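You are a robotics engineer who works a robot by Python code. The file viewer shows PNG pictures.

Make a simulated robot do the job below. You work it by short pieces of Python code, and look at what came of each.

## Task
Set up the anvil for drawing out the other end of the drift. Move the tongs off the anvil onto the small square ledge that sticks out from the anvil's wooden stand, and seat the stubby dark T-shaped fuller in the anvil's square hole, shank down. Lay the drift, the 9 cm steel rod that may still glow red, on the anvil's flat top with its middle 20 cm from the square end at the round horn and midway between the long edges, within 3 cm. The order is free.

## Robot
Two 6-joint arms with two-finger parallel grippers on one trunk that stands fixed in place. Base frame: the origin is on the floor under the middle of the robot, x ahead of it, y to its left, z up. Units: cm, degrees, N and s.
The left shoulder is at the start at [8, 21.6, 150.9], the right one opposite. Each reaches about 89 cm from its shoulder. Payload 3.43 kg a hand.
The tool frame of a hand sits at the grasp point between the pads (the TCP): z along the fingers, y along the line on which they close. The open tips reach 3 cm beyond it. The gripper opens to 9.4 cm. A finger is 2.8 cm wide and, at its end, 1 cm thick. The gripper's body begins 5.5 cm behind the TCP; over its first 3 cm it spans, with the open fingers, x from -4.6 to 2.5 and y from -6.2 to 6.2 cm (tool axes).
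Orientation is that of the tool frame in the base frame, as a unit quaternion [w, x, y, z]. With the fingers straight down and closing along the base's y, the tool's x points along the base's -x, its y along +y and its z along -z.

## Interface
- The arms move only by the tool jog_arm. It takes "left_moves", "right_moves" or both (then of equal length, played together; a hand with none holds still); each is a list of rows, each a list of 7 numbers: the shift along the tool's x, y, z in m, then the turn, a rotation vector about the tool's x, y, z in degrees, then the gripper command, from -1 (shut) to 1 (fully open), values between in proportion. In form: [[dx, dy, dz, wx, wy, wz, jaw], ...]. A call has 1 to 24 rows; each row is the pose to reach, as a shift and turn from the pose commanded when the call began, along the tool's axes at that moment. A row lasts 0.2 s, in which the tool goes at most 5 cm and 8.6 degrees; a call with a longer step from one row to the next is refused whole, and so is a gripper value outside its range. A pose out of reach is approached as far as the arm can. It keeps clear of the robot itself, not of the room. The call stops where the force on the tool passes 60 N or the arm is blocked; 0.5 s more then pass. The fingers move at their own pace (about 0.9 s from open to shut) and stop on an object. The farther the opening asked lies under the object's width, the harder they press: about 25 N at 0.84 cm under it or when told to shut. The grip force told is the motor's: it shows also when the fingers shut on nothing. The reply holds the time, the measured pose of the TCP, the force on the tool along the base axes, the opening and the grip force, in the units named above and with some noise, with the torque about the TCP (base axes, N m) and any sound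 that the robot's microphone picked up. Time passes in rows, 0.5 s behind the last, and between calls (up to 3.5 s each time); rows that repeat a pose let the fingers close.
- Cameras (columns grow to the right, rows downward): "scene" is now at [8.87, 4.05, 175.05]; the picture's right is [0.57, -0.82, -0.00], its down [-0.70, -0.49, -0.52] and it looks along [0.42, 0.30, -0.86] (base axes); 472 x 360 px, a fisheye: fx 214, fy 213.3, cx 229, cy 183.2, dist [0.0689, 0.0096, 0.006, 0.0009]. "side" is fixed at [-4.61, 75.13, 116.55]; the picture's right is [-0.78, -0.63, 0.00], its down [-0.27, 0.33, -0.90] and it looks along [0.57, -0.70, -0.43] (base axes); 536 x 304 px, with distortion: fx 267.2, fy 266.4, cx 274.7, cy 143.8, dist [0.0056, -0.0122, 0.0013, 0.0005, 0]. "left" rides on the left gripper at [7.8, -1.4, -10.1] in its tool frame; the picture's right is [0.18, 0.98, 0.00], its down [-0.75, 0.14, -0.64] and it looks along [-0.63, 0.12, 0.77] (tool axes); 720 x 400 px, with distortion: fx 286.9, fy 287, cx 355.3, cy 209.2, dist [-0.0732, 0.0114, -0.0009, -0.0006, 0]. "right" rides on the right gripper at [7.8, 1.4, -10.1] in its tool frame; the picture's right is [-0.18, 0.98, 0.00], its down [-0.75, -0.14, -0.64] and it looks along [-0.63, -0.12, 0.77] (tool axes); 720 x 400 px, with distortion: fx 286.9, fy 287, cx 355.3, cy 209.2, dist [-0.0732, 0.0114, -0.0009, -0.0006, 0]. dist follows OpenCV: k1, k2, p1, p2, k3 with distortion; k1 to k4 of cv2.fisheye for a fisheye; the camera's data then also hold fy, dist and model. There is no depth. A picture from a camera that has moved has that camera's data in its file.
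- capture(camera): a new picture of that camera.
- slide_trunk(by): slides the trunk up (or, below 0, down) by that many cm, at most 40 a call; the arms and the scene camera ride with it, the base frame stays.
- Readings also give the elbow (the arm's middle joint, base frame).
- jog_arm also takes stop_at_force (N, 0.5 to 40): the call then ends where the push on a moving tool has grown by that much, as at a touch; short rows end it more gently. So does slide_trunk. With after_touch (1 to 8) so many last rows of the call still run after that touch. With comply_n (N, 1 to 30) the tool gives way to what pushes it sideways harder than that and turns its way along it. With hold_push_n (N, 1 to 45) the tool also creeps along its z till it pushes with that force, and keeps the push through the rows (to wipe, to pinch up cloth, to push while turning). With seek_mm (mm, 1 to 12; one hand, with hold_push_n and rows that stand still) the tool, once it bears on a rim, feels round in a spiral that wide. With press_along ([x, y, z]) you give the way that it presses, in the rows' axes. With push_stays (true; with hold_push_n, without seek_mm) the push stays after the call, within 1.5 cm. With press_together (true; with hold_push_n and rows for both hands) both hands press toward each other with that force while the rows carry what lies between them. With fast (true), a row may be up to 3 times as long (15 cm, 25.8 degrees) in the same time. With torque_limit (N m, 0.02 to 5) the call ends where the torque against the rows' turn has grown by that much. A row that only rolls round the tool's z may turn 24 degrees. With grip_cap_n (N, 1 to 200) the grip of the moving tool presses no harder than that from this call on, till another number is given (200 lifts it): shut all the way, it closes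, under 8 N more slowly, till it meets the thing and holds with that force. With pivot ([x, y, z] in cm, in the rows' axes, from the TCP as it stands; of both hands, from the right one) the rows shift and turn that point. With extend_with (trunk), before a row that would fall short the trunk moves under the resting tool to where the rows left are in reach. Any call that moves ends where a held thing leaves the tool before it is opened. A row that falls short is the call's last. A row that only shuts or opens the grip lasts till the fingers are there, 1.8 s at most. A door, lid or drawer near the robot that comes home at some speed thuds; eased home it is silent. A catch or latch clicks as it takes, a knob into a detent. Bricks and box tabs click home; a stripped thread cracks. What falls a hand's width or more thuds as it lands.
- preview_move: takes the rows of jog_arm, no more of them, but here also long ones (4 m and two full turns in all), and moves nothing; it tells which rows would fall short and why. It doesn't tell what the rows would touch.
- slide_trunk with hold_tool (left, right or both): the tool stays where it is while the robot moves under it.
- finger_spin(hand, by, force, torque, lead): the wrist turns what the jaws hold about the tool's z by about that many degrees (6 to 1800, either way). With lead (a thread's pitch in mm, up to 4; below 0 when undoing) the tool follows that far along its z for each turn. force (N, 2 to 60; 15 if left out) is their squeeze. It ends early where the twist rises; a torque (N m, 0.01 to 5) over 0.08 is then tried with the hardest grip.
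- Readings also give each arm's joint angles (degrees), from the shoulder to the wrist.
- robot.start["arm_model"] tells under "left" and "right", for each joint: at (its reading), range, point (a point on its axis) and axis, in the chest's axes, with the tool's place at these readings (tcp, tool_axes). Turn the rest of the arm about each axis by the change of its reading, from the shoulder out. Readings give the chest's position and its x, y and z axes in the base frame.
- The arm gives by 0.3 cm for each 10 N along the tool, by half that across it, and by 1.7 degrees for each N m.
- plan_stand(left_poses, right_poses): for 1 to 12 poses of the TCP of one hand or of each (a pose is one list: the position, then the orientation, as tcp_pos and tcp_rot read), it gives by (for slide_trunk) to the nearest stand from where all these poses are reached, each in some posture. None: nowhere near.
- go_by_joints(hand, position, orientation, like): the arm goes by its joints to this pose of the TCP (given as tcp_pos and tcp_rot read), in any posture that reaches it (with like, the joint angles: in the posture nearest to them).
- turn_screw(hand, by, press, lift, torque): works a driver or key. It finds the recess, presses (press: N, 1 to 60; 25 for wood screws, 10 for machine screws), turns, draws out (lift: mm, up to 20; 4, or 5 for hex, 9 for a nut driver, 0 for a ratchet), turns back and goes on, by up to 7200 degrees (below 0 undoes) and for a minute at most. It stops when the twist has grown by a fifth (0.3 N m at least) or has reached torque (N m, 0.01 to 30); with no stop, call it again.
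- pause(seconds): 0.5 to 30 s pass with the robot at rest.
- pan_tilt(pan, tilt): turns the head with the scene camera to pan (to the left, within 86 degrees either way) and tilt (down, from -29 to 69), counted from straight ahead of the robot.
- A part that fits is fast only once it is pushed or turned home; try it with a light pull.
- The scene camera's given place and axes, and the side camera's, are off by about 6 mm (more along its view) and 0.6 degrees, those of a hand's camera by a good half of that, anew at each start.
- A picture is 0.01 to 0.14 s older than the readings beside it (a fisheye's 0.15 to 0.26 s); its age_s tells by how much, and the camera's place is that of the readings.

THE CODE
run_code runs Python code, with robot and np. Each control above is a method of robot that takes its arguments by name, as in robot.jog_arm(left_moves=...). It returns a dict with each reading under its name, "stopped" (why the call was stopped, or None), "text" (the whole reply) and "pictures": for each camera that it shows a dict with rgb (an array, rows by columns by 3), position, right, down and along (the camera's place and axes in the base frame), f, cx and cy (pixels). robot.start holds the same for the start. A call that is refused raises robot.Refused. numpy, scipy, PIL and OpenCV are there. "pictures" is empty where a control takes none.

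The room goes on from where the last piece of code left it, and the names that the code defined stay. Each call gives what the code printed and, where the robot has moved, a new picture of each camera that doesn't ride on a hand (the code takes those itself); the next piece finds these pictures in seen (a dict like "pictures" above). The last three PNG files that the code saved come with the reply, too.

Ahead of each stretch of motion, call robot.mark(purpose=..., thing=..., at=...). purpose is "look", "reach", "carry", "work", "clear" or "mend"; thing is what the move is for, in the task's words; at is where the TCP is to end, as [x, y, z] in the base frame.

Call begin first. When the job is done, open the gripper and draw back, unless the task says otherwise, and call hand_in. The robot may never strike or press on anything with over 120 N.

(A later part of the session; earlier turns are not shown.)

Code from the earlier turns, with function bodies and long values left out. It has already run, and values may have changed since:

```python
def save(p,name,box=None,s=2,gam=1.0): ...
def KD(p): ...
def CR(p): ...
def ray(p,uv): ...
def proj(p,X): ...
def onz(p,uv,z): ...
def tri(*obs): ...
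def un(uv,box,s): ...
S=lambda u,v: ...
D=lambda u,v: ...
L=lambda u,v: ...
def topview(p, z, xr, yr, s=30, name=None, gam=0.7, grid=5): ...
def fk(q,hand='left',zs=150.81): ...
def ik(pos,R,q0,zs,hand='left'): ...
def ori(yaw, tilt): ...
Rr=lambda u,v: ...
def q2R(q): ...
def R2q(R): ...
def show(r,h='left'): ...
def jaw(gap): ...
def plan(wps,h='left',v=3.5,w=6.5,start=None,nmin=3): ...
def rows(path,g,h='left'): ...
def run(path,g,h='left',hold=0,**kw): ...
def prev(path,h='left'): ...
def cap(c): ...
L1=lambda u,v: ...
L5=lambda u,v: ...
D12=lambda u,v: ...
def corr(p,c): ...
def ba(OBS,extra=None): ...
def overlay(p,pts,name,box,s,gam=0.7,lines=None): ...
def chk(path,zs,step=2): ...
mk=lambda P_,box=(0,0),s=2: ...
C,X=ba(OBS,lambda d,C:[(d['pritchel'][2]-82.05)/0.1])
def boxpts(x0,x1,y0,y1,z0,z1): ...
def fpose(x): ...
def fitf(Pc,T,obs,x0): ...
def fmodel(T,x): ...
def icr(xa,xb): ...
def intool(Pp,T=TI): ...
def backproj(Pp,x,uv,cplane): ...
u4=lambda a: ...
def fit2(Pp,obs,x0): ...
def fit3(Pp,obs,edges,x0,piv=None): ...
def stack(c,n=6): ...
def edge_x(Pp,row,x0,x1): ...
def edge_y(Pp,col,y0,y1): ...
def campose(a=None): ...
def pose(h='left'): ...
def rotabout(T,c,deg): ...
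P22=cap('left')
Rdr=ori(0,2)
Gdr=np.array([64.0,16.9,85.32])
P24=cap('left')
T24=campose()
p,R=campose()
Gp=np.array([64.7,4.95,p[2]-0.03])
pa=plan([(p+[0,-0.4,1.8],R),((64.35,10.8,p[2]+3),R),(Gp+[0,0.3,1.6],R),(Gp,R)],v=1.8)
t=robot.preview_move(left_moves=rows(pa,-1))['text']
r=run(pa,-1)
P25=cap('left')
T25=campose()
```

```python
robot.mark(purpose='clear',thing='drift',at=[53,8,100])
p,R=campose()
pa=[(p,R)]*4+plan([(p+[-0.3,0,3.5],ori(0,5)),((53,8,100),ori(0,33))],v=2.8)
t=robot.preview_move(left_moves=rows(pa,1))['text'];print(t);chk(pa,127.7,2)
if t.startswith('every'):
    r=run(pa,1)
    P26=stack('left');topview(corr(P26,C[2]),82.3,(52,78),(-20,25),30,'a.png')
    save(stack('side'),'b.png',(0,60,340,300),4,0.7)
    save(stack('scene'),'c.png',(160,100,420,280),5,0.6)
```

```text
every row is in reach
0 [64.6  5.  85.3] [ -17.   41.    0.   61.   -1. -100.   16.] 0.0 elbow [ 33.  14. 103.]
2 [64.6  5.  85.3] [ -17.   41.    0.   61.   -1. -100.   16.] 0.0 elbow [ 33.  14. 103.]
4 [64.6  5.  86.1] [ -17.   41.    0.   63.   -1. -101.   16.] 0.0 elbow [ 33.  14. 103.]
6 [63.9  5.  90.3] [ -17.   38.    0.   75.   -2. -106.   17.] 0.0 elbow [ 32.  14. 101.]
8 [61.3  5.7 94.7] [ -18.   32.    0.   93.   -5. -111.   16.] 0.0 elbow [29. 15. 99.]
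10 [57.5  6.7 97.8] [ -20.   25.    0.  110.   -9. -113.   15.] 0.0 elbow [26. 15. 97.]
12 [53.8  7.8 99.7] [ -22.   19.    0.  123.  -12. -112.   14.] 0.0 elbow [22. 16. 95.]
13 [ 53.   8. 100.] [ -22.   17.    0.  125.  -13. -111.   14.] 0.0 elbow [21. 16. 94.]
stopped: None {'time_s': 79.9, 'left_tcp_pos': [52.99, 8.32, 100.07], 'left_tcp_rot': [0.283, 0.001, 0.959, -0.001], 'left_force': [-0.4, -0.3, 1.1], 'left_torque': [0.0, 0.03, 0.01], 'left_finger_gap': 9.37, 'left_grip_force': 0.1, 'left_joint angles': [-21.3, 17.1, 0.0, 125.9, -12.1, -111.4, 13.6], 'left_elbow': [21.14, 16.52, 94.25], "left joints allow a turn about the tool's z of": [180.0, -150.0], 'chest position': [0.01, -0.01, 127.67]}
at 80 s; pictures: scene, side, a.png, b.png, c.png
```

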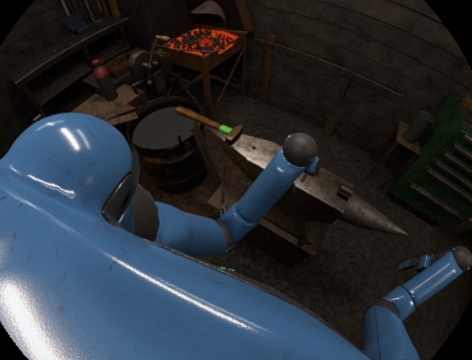

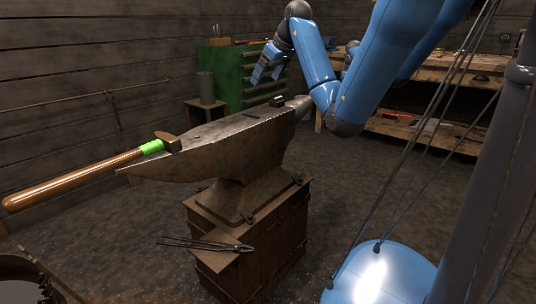

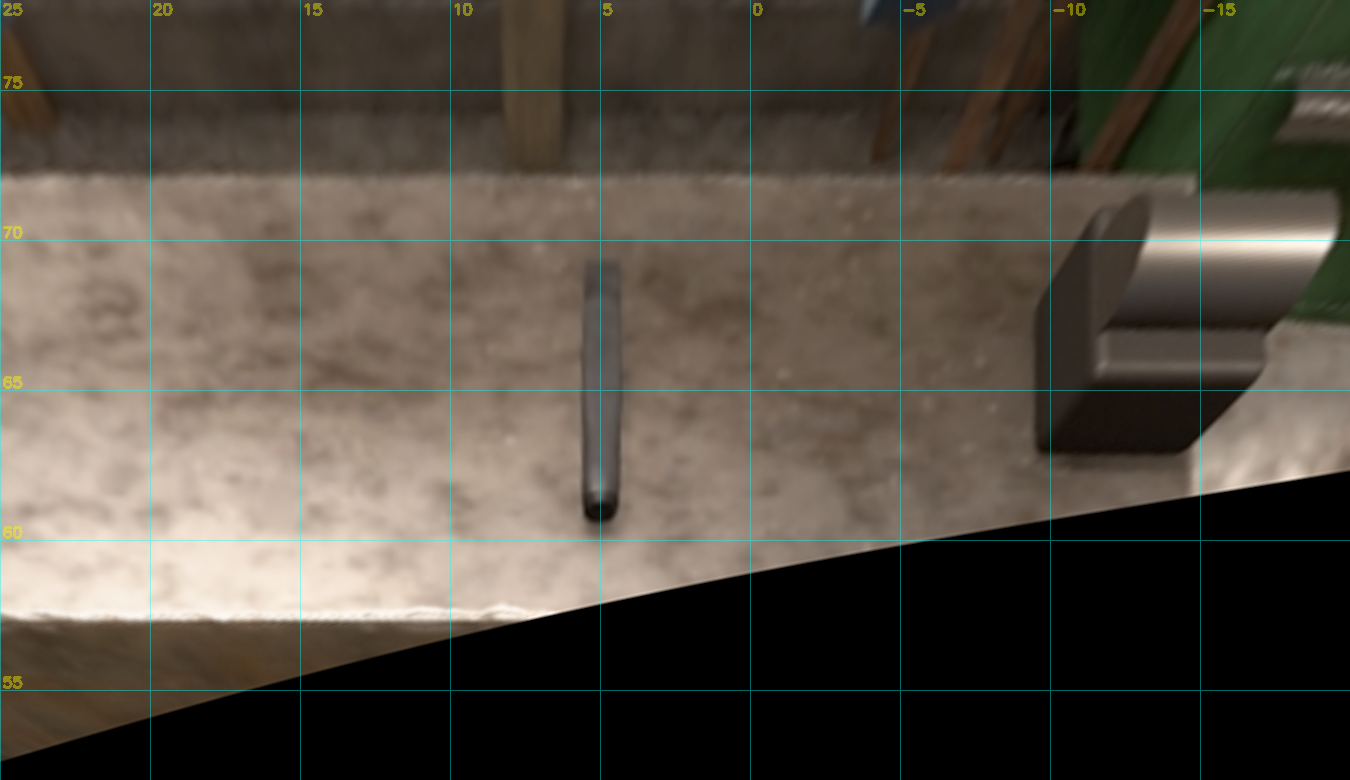

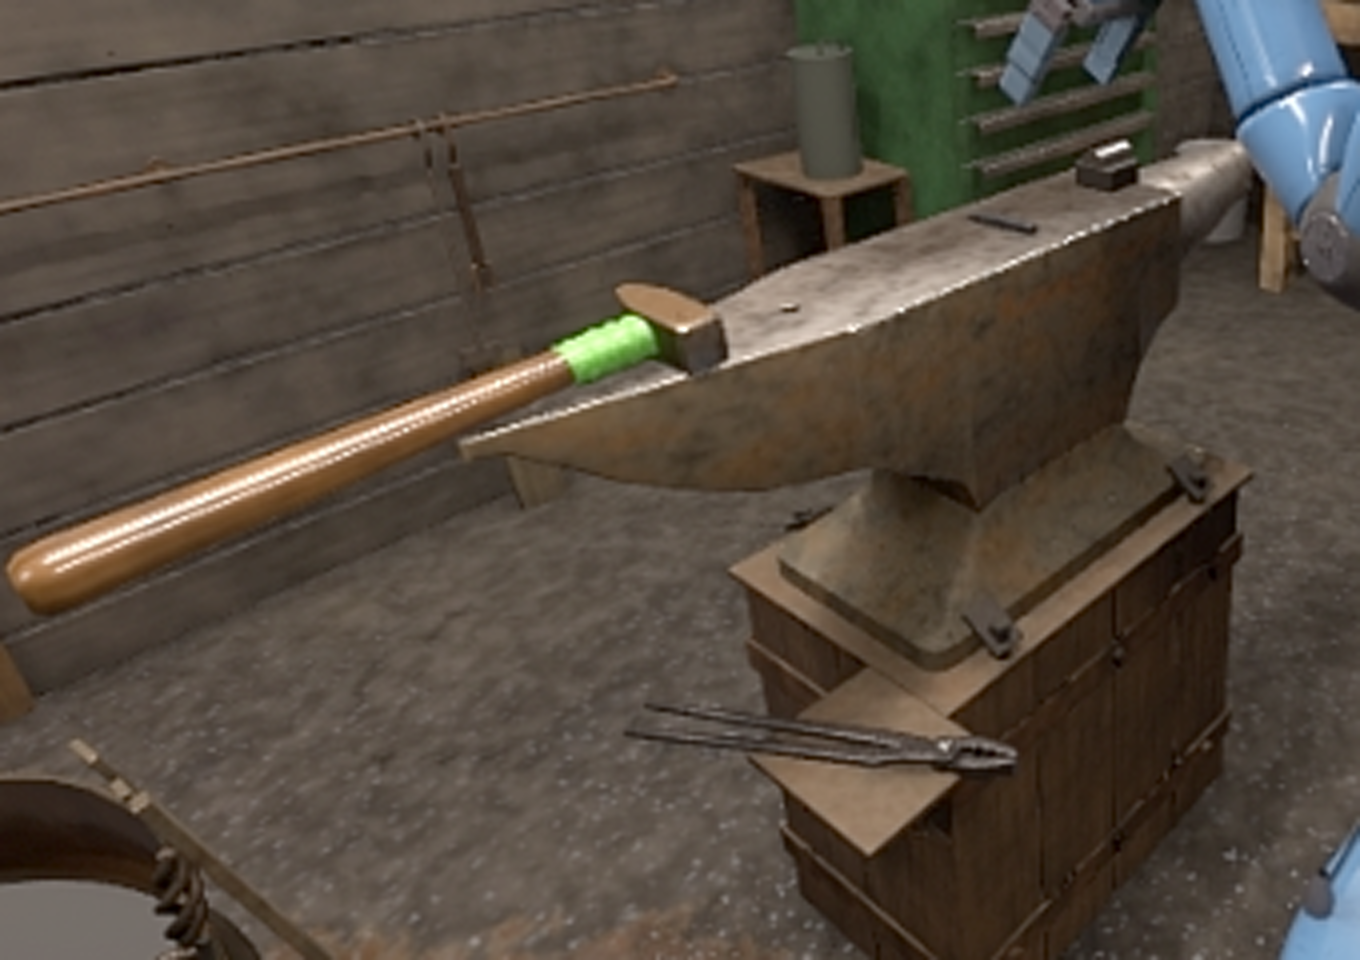

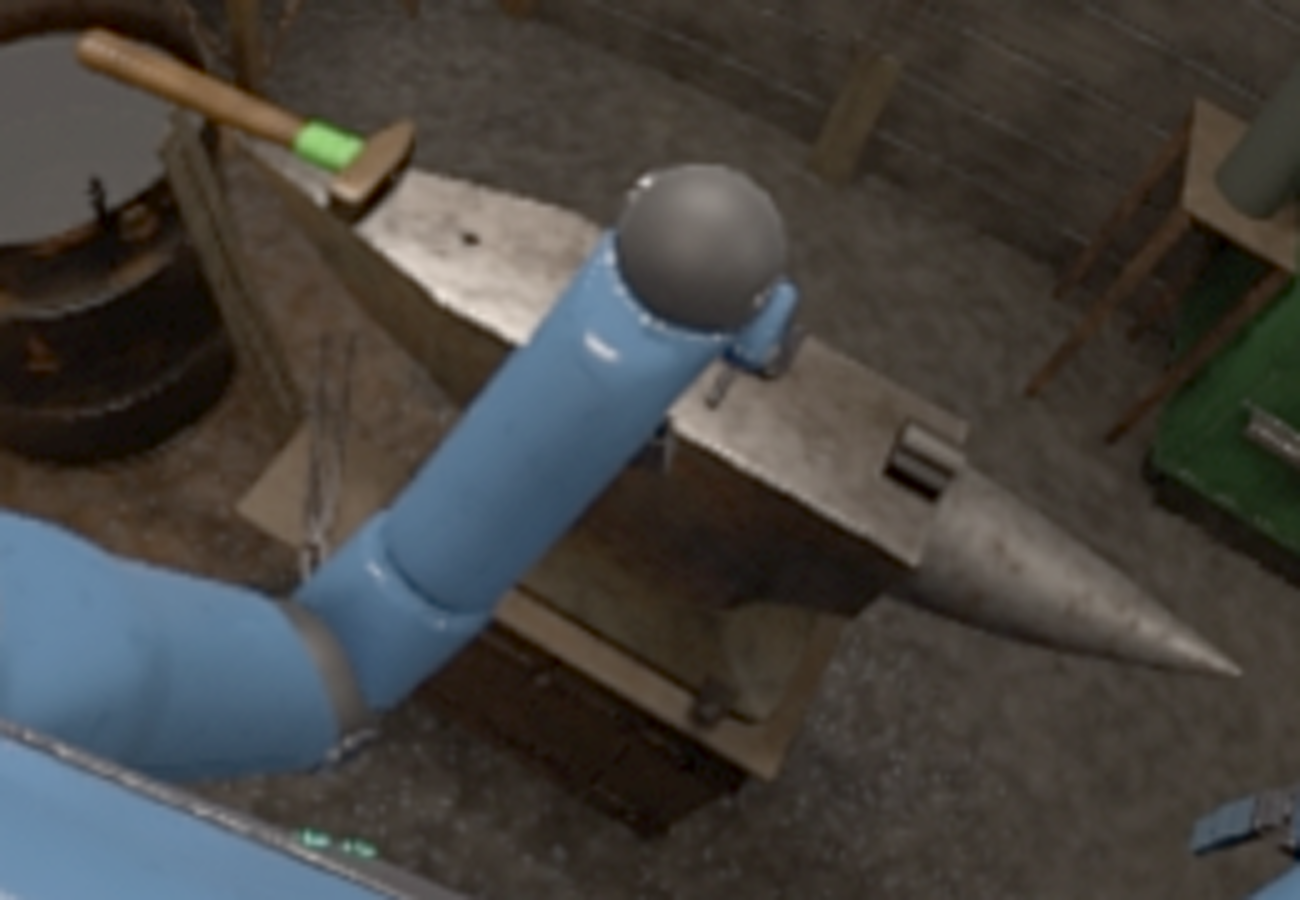

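Request:
hand_in()

```text
Handed in.
```

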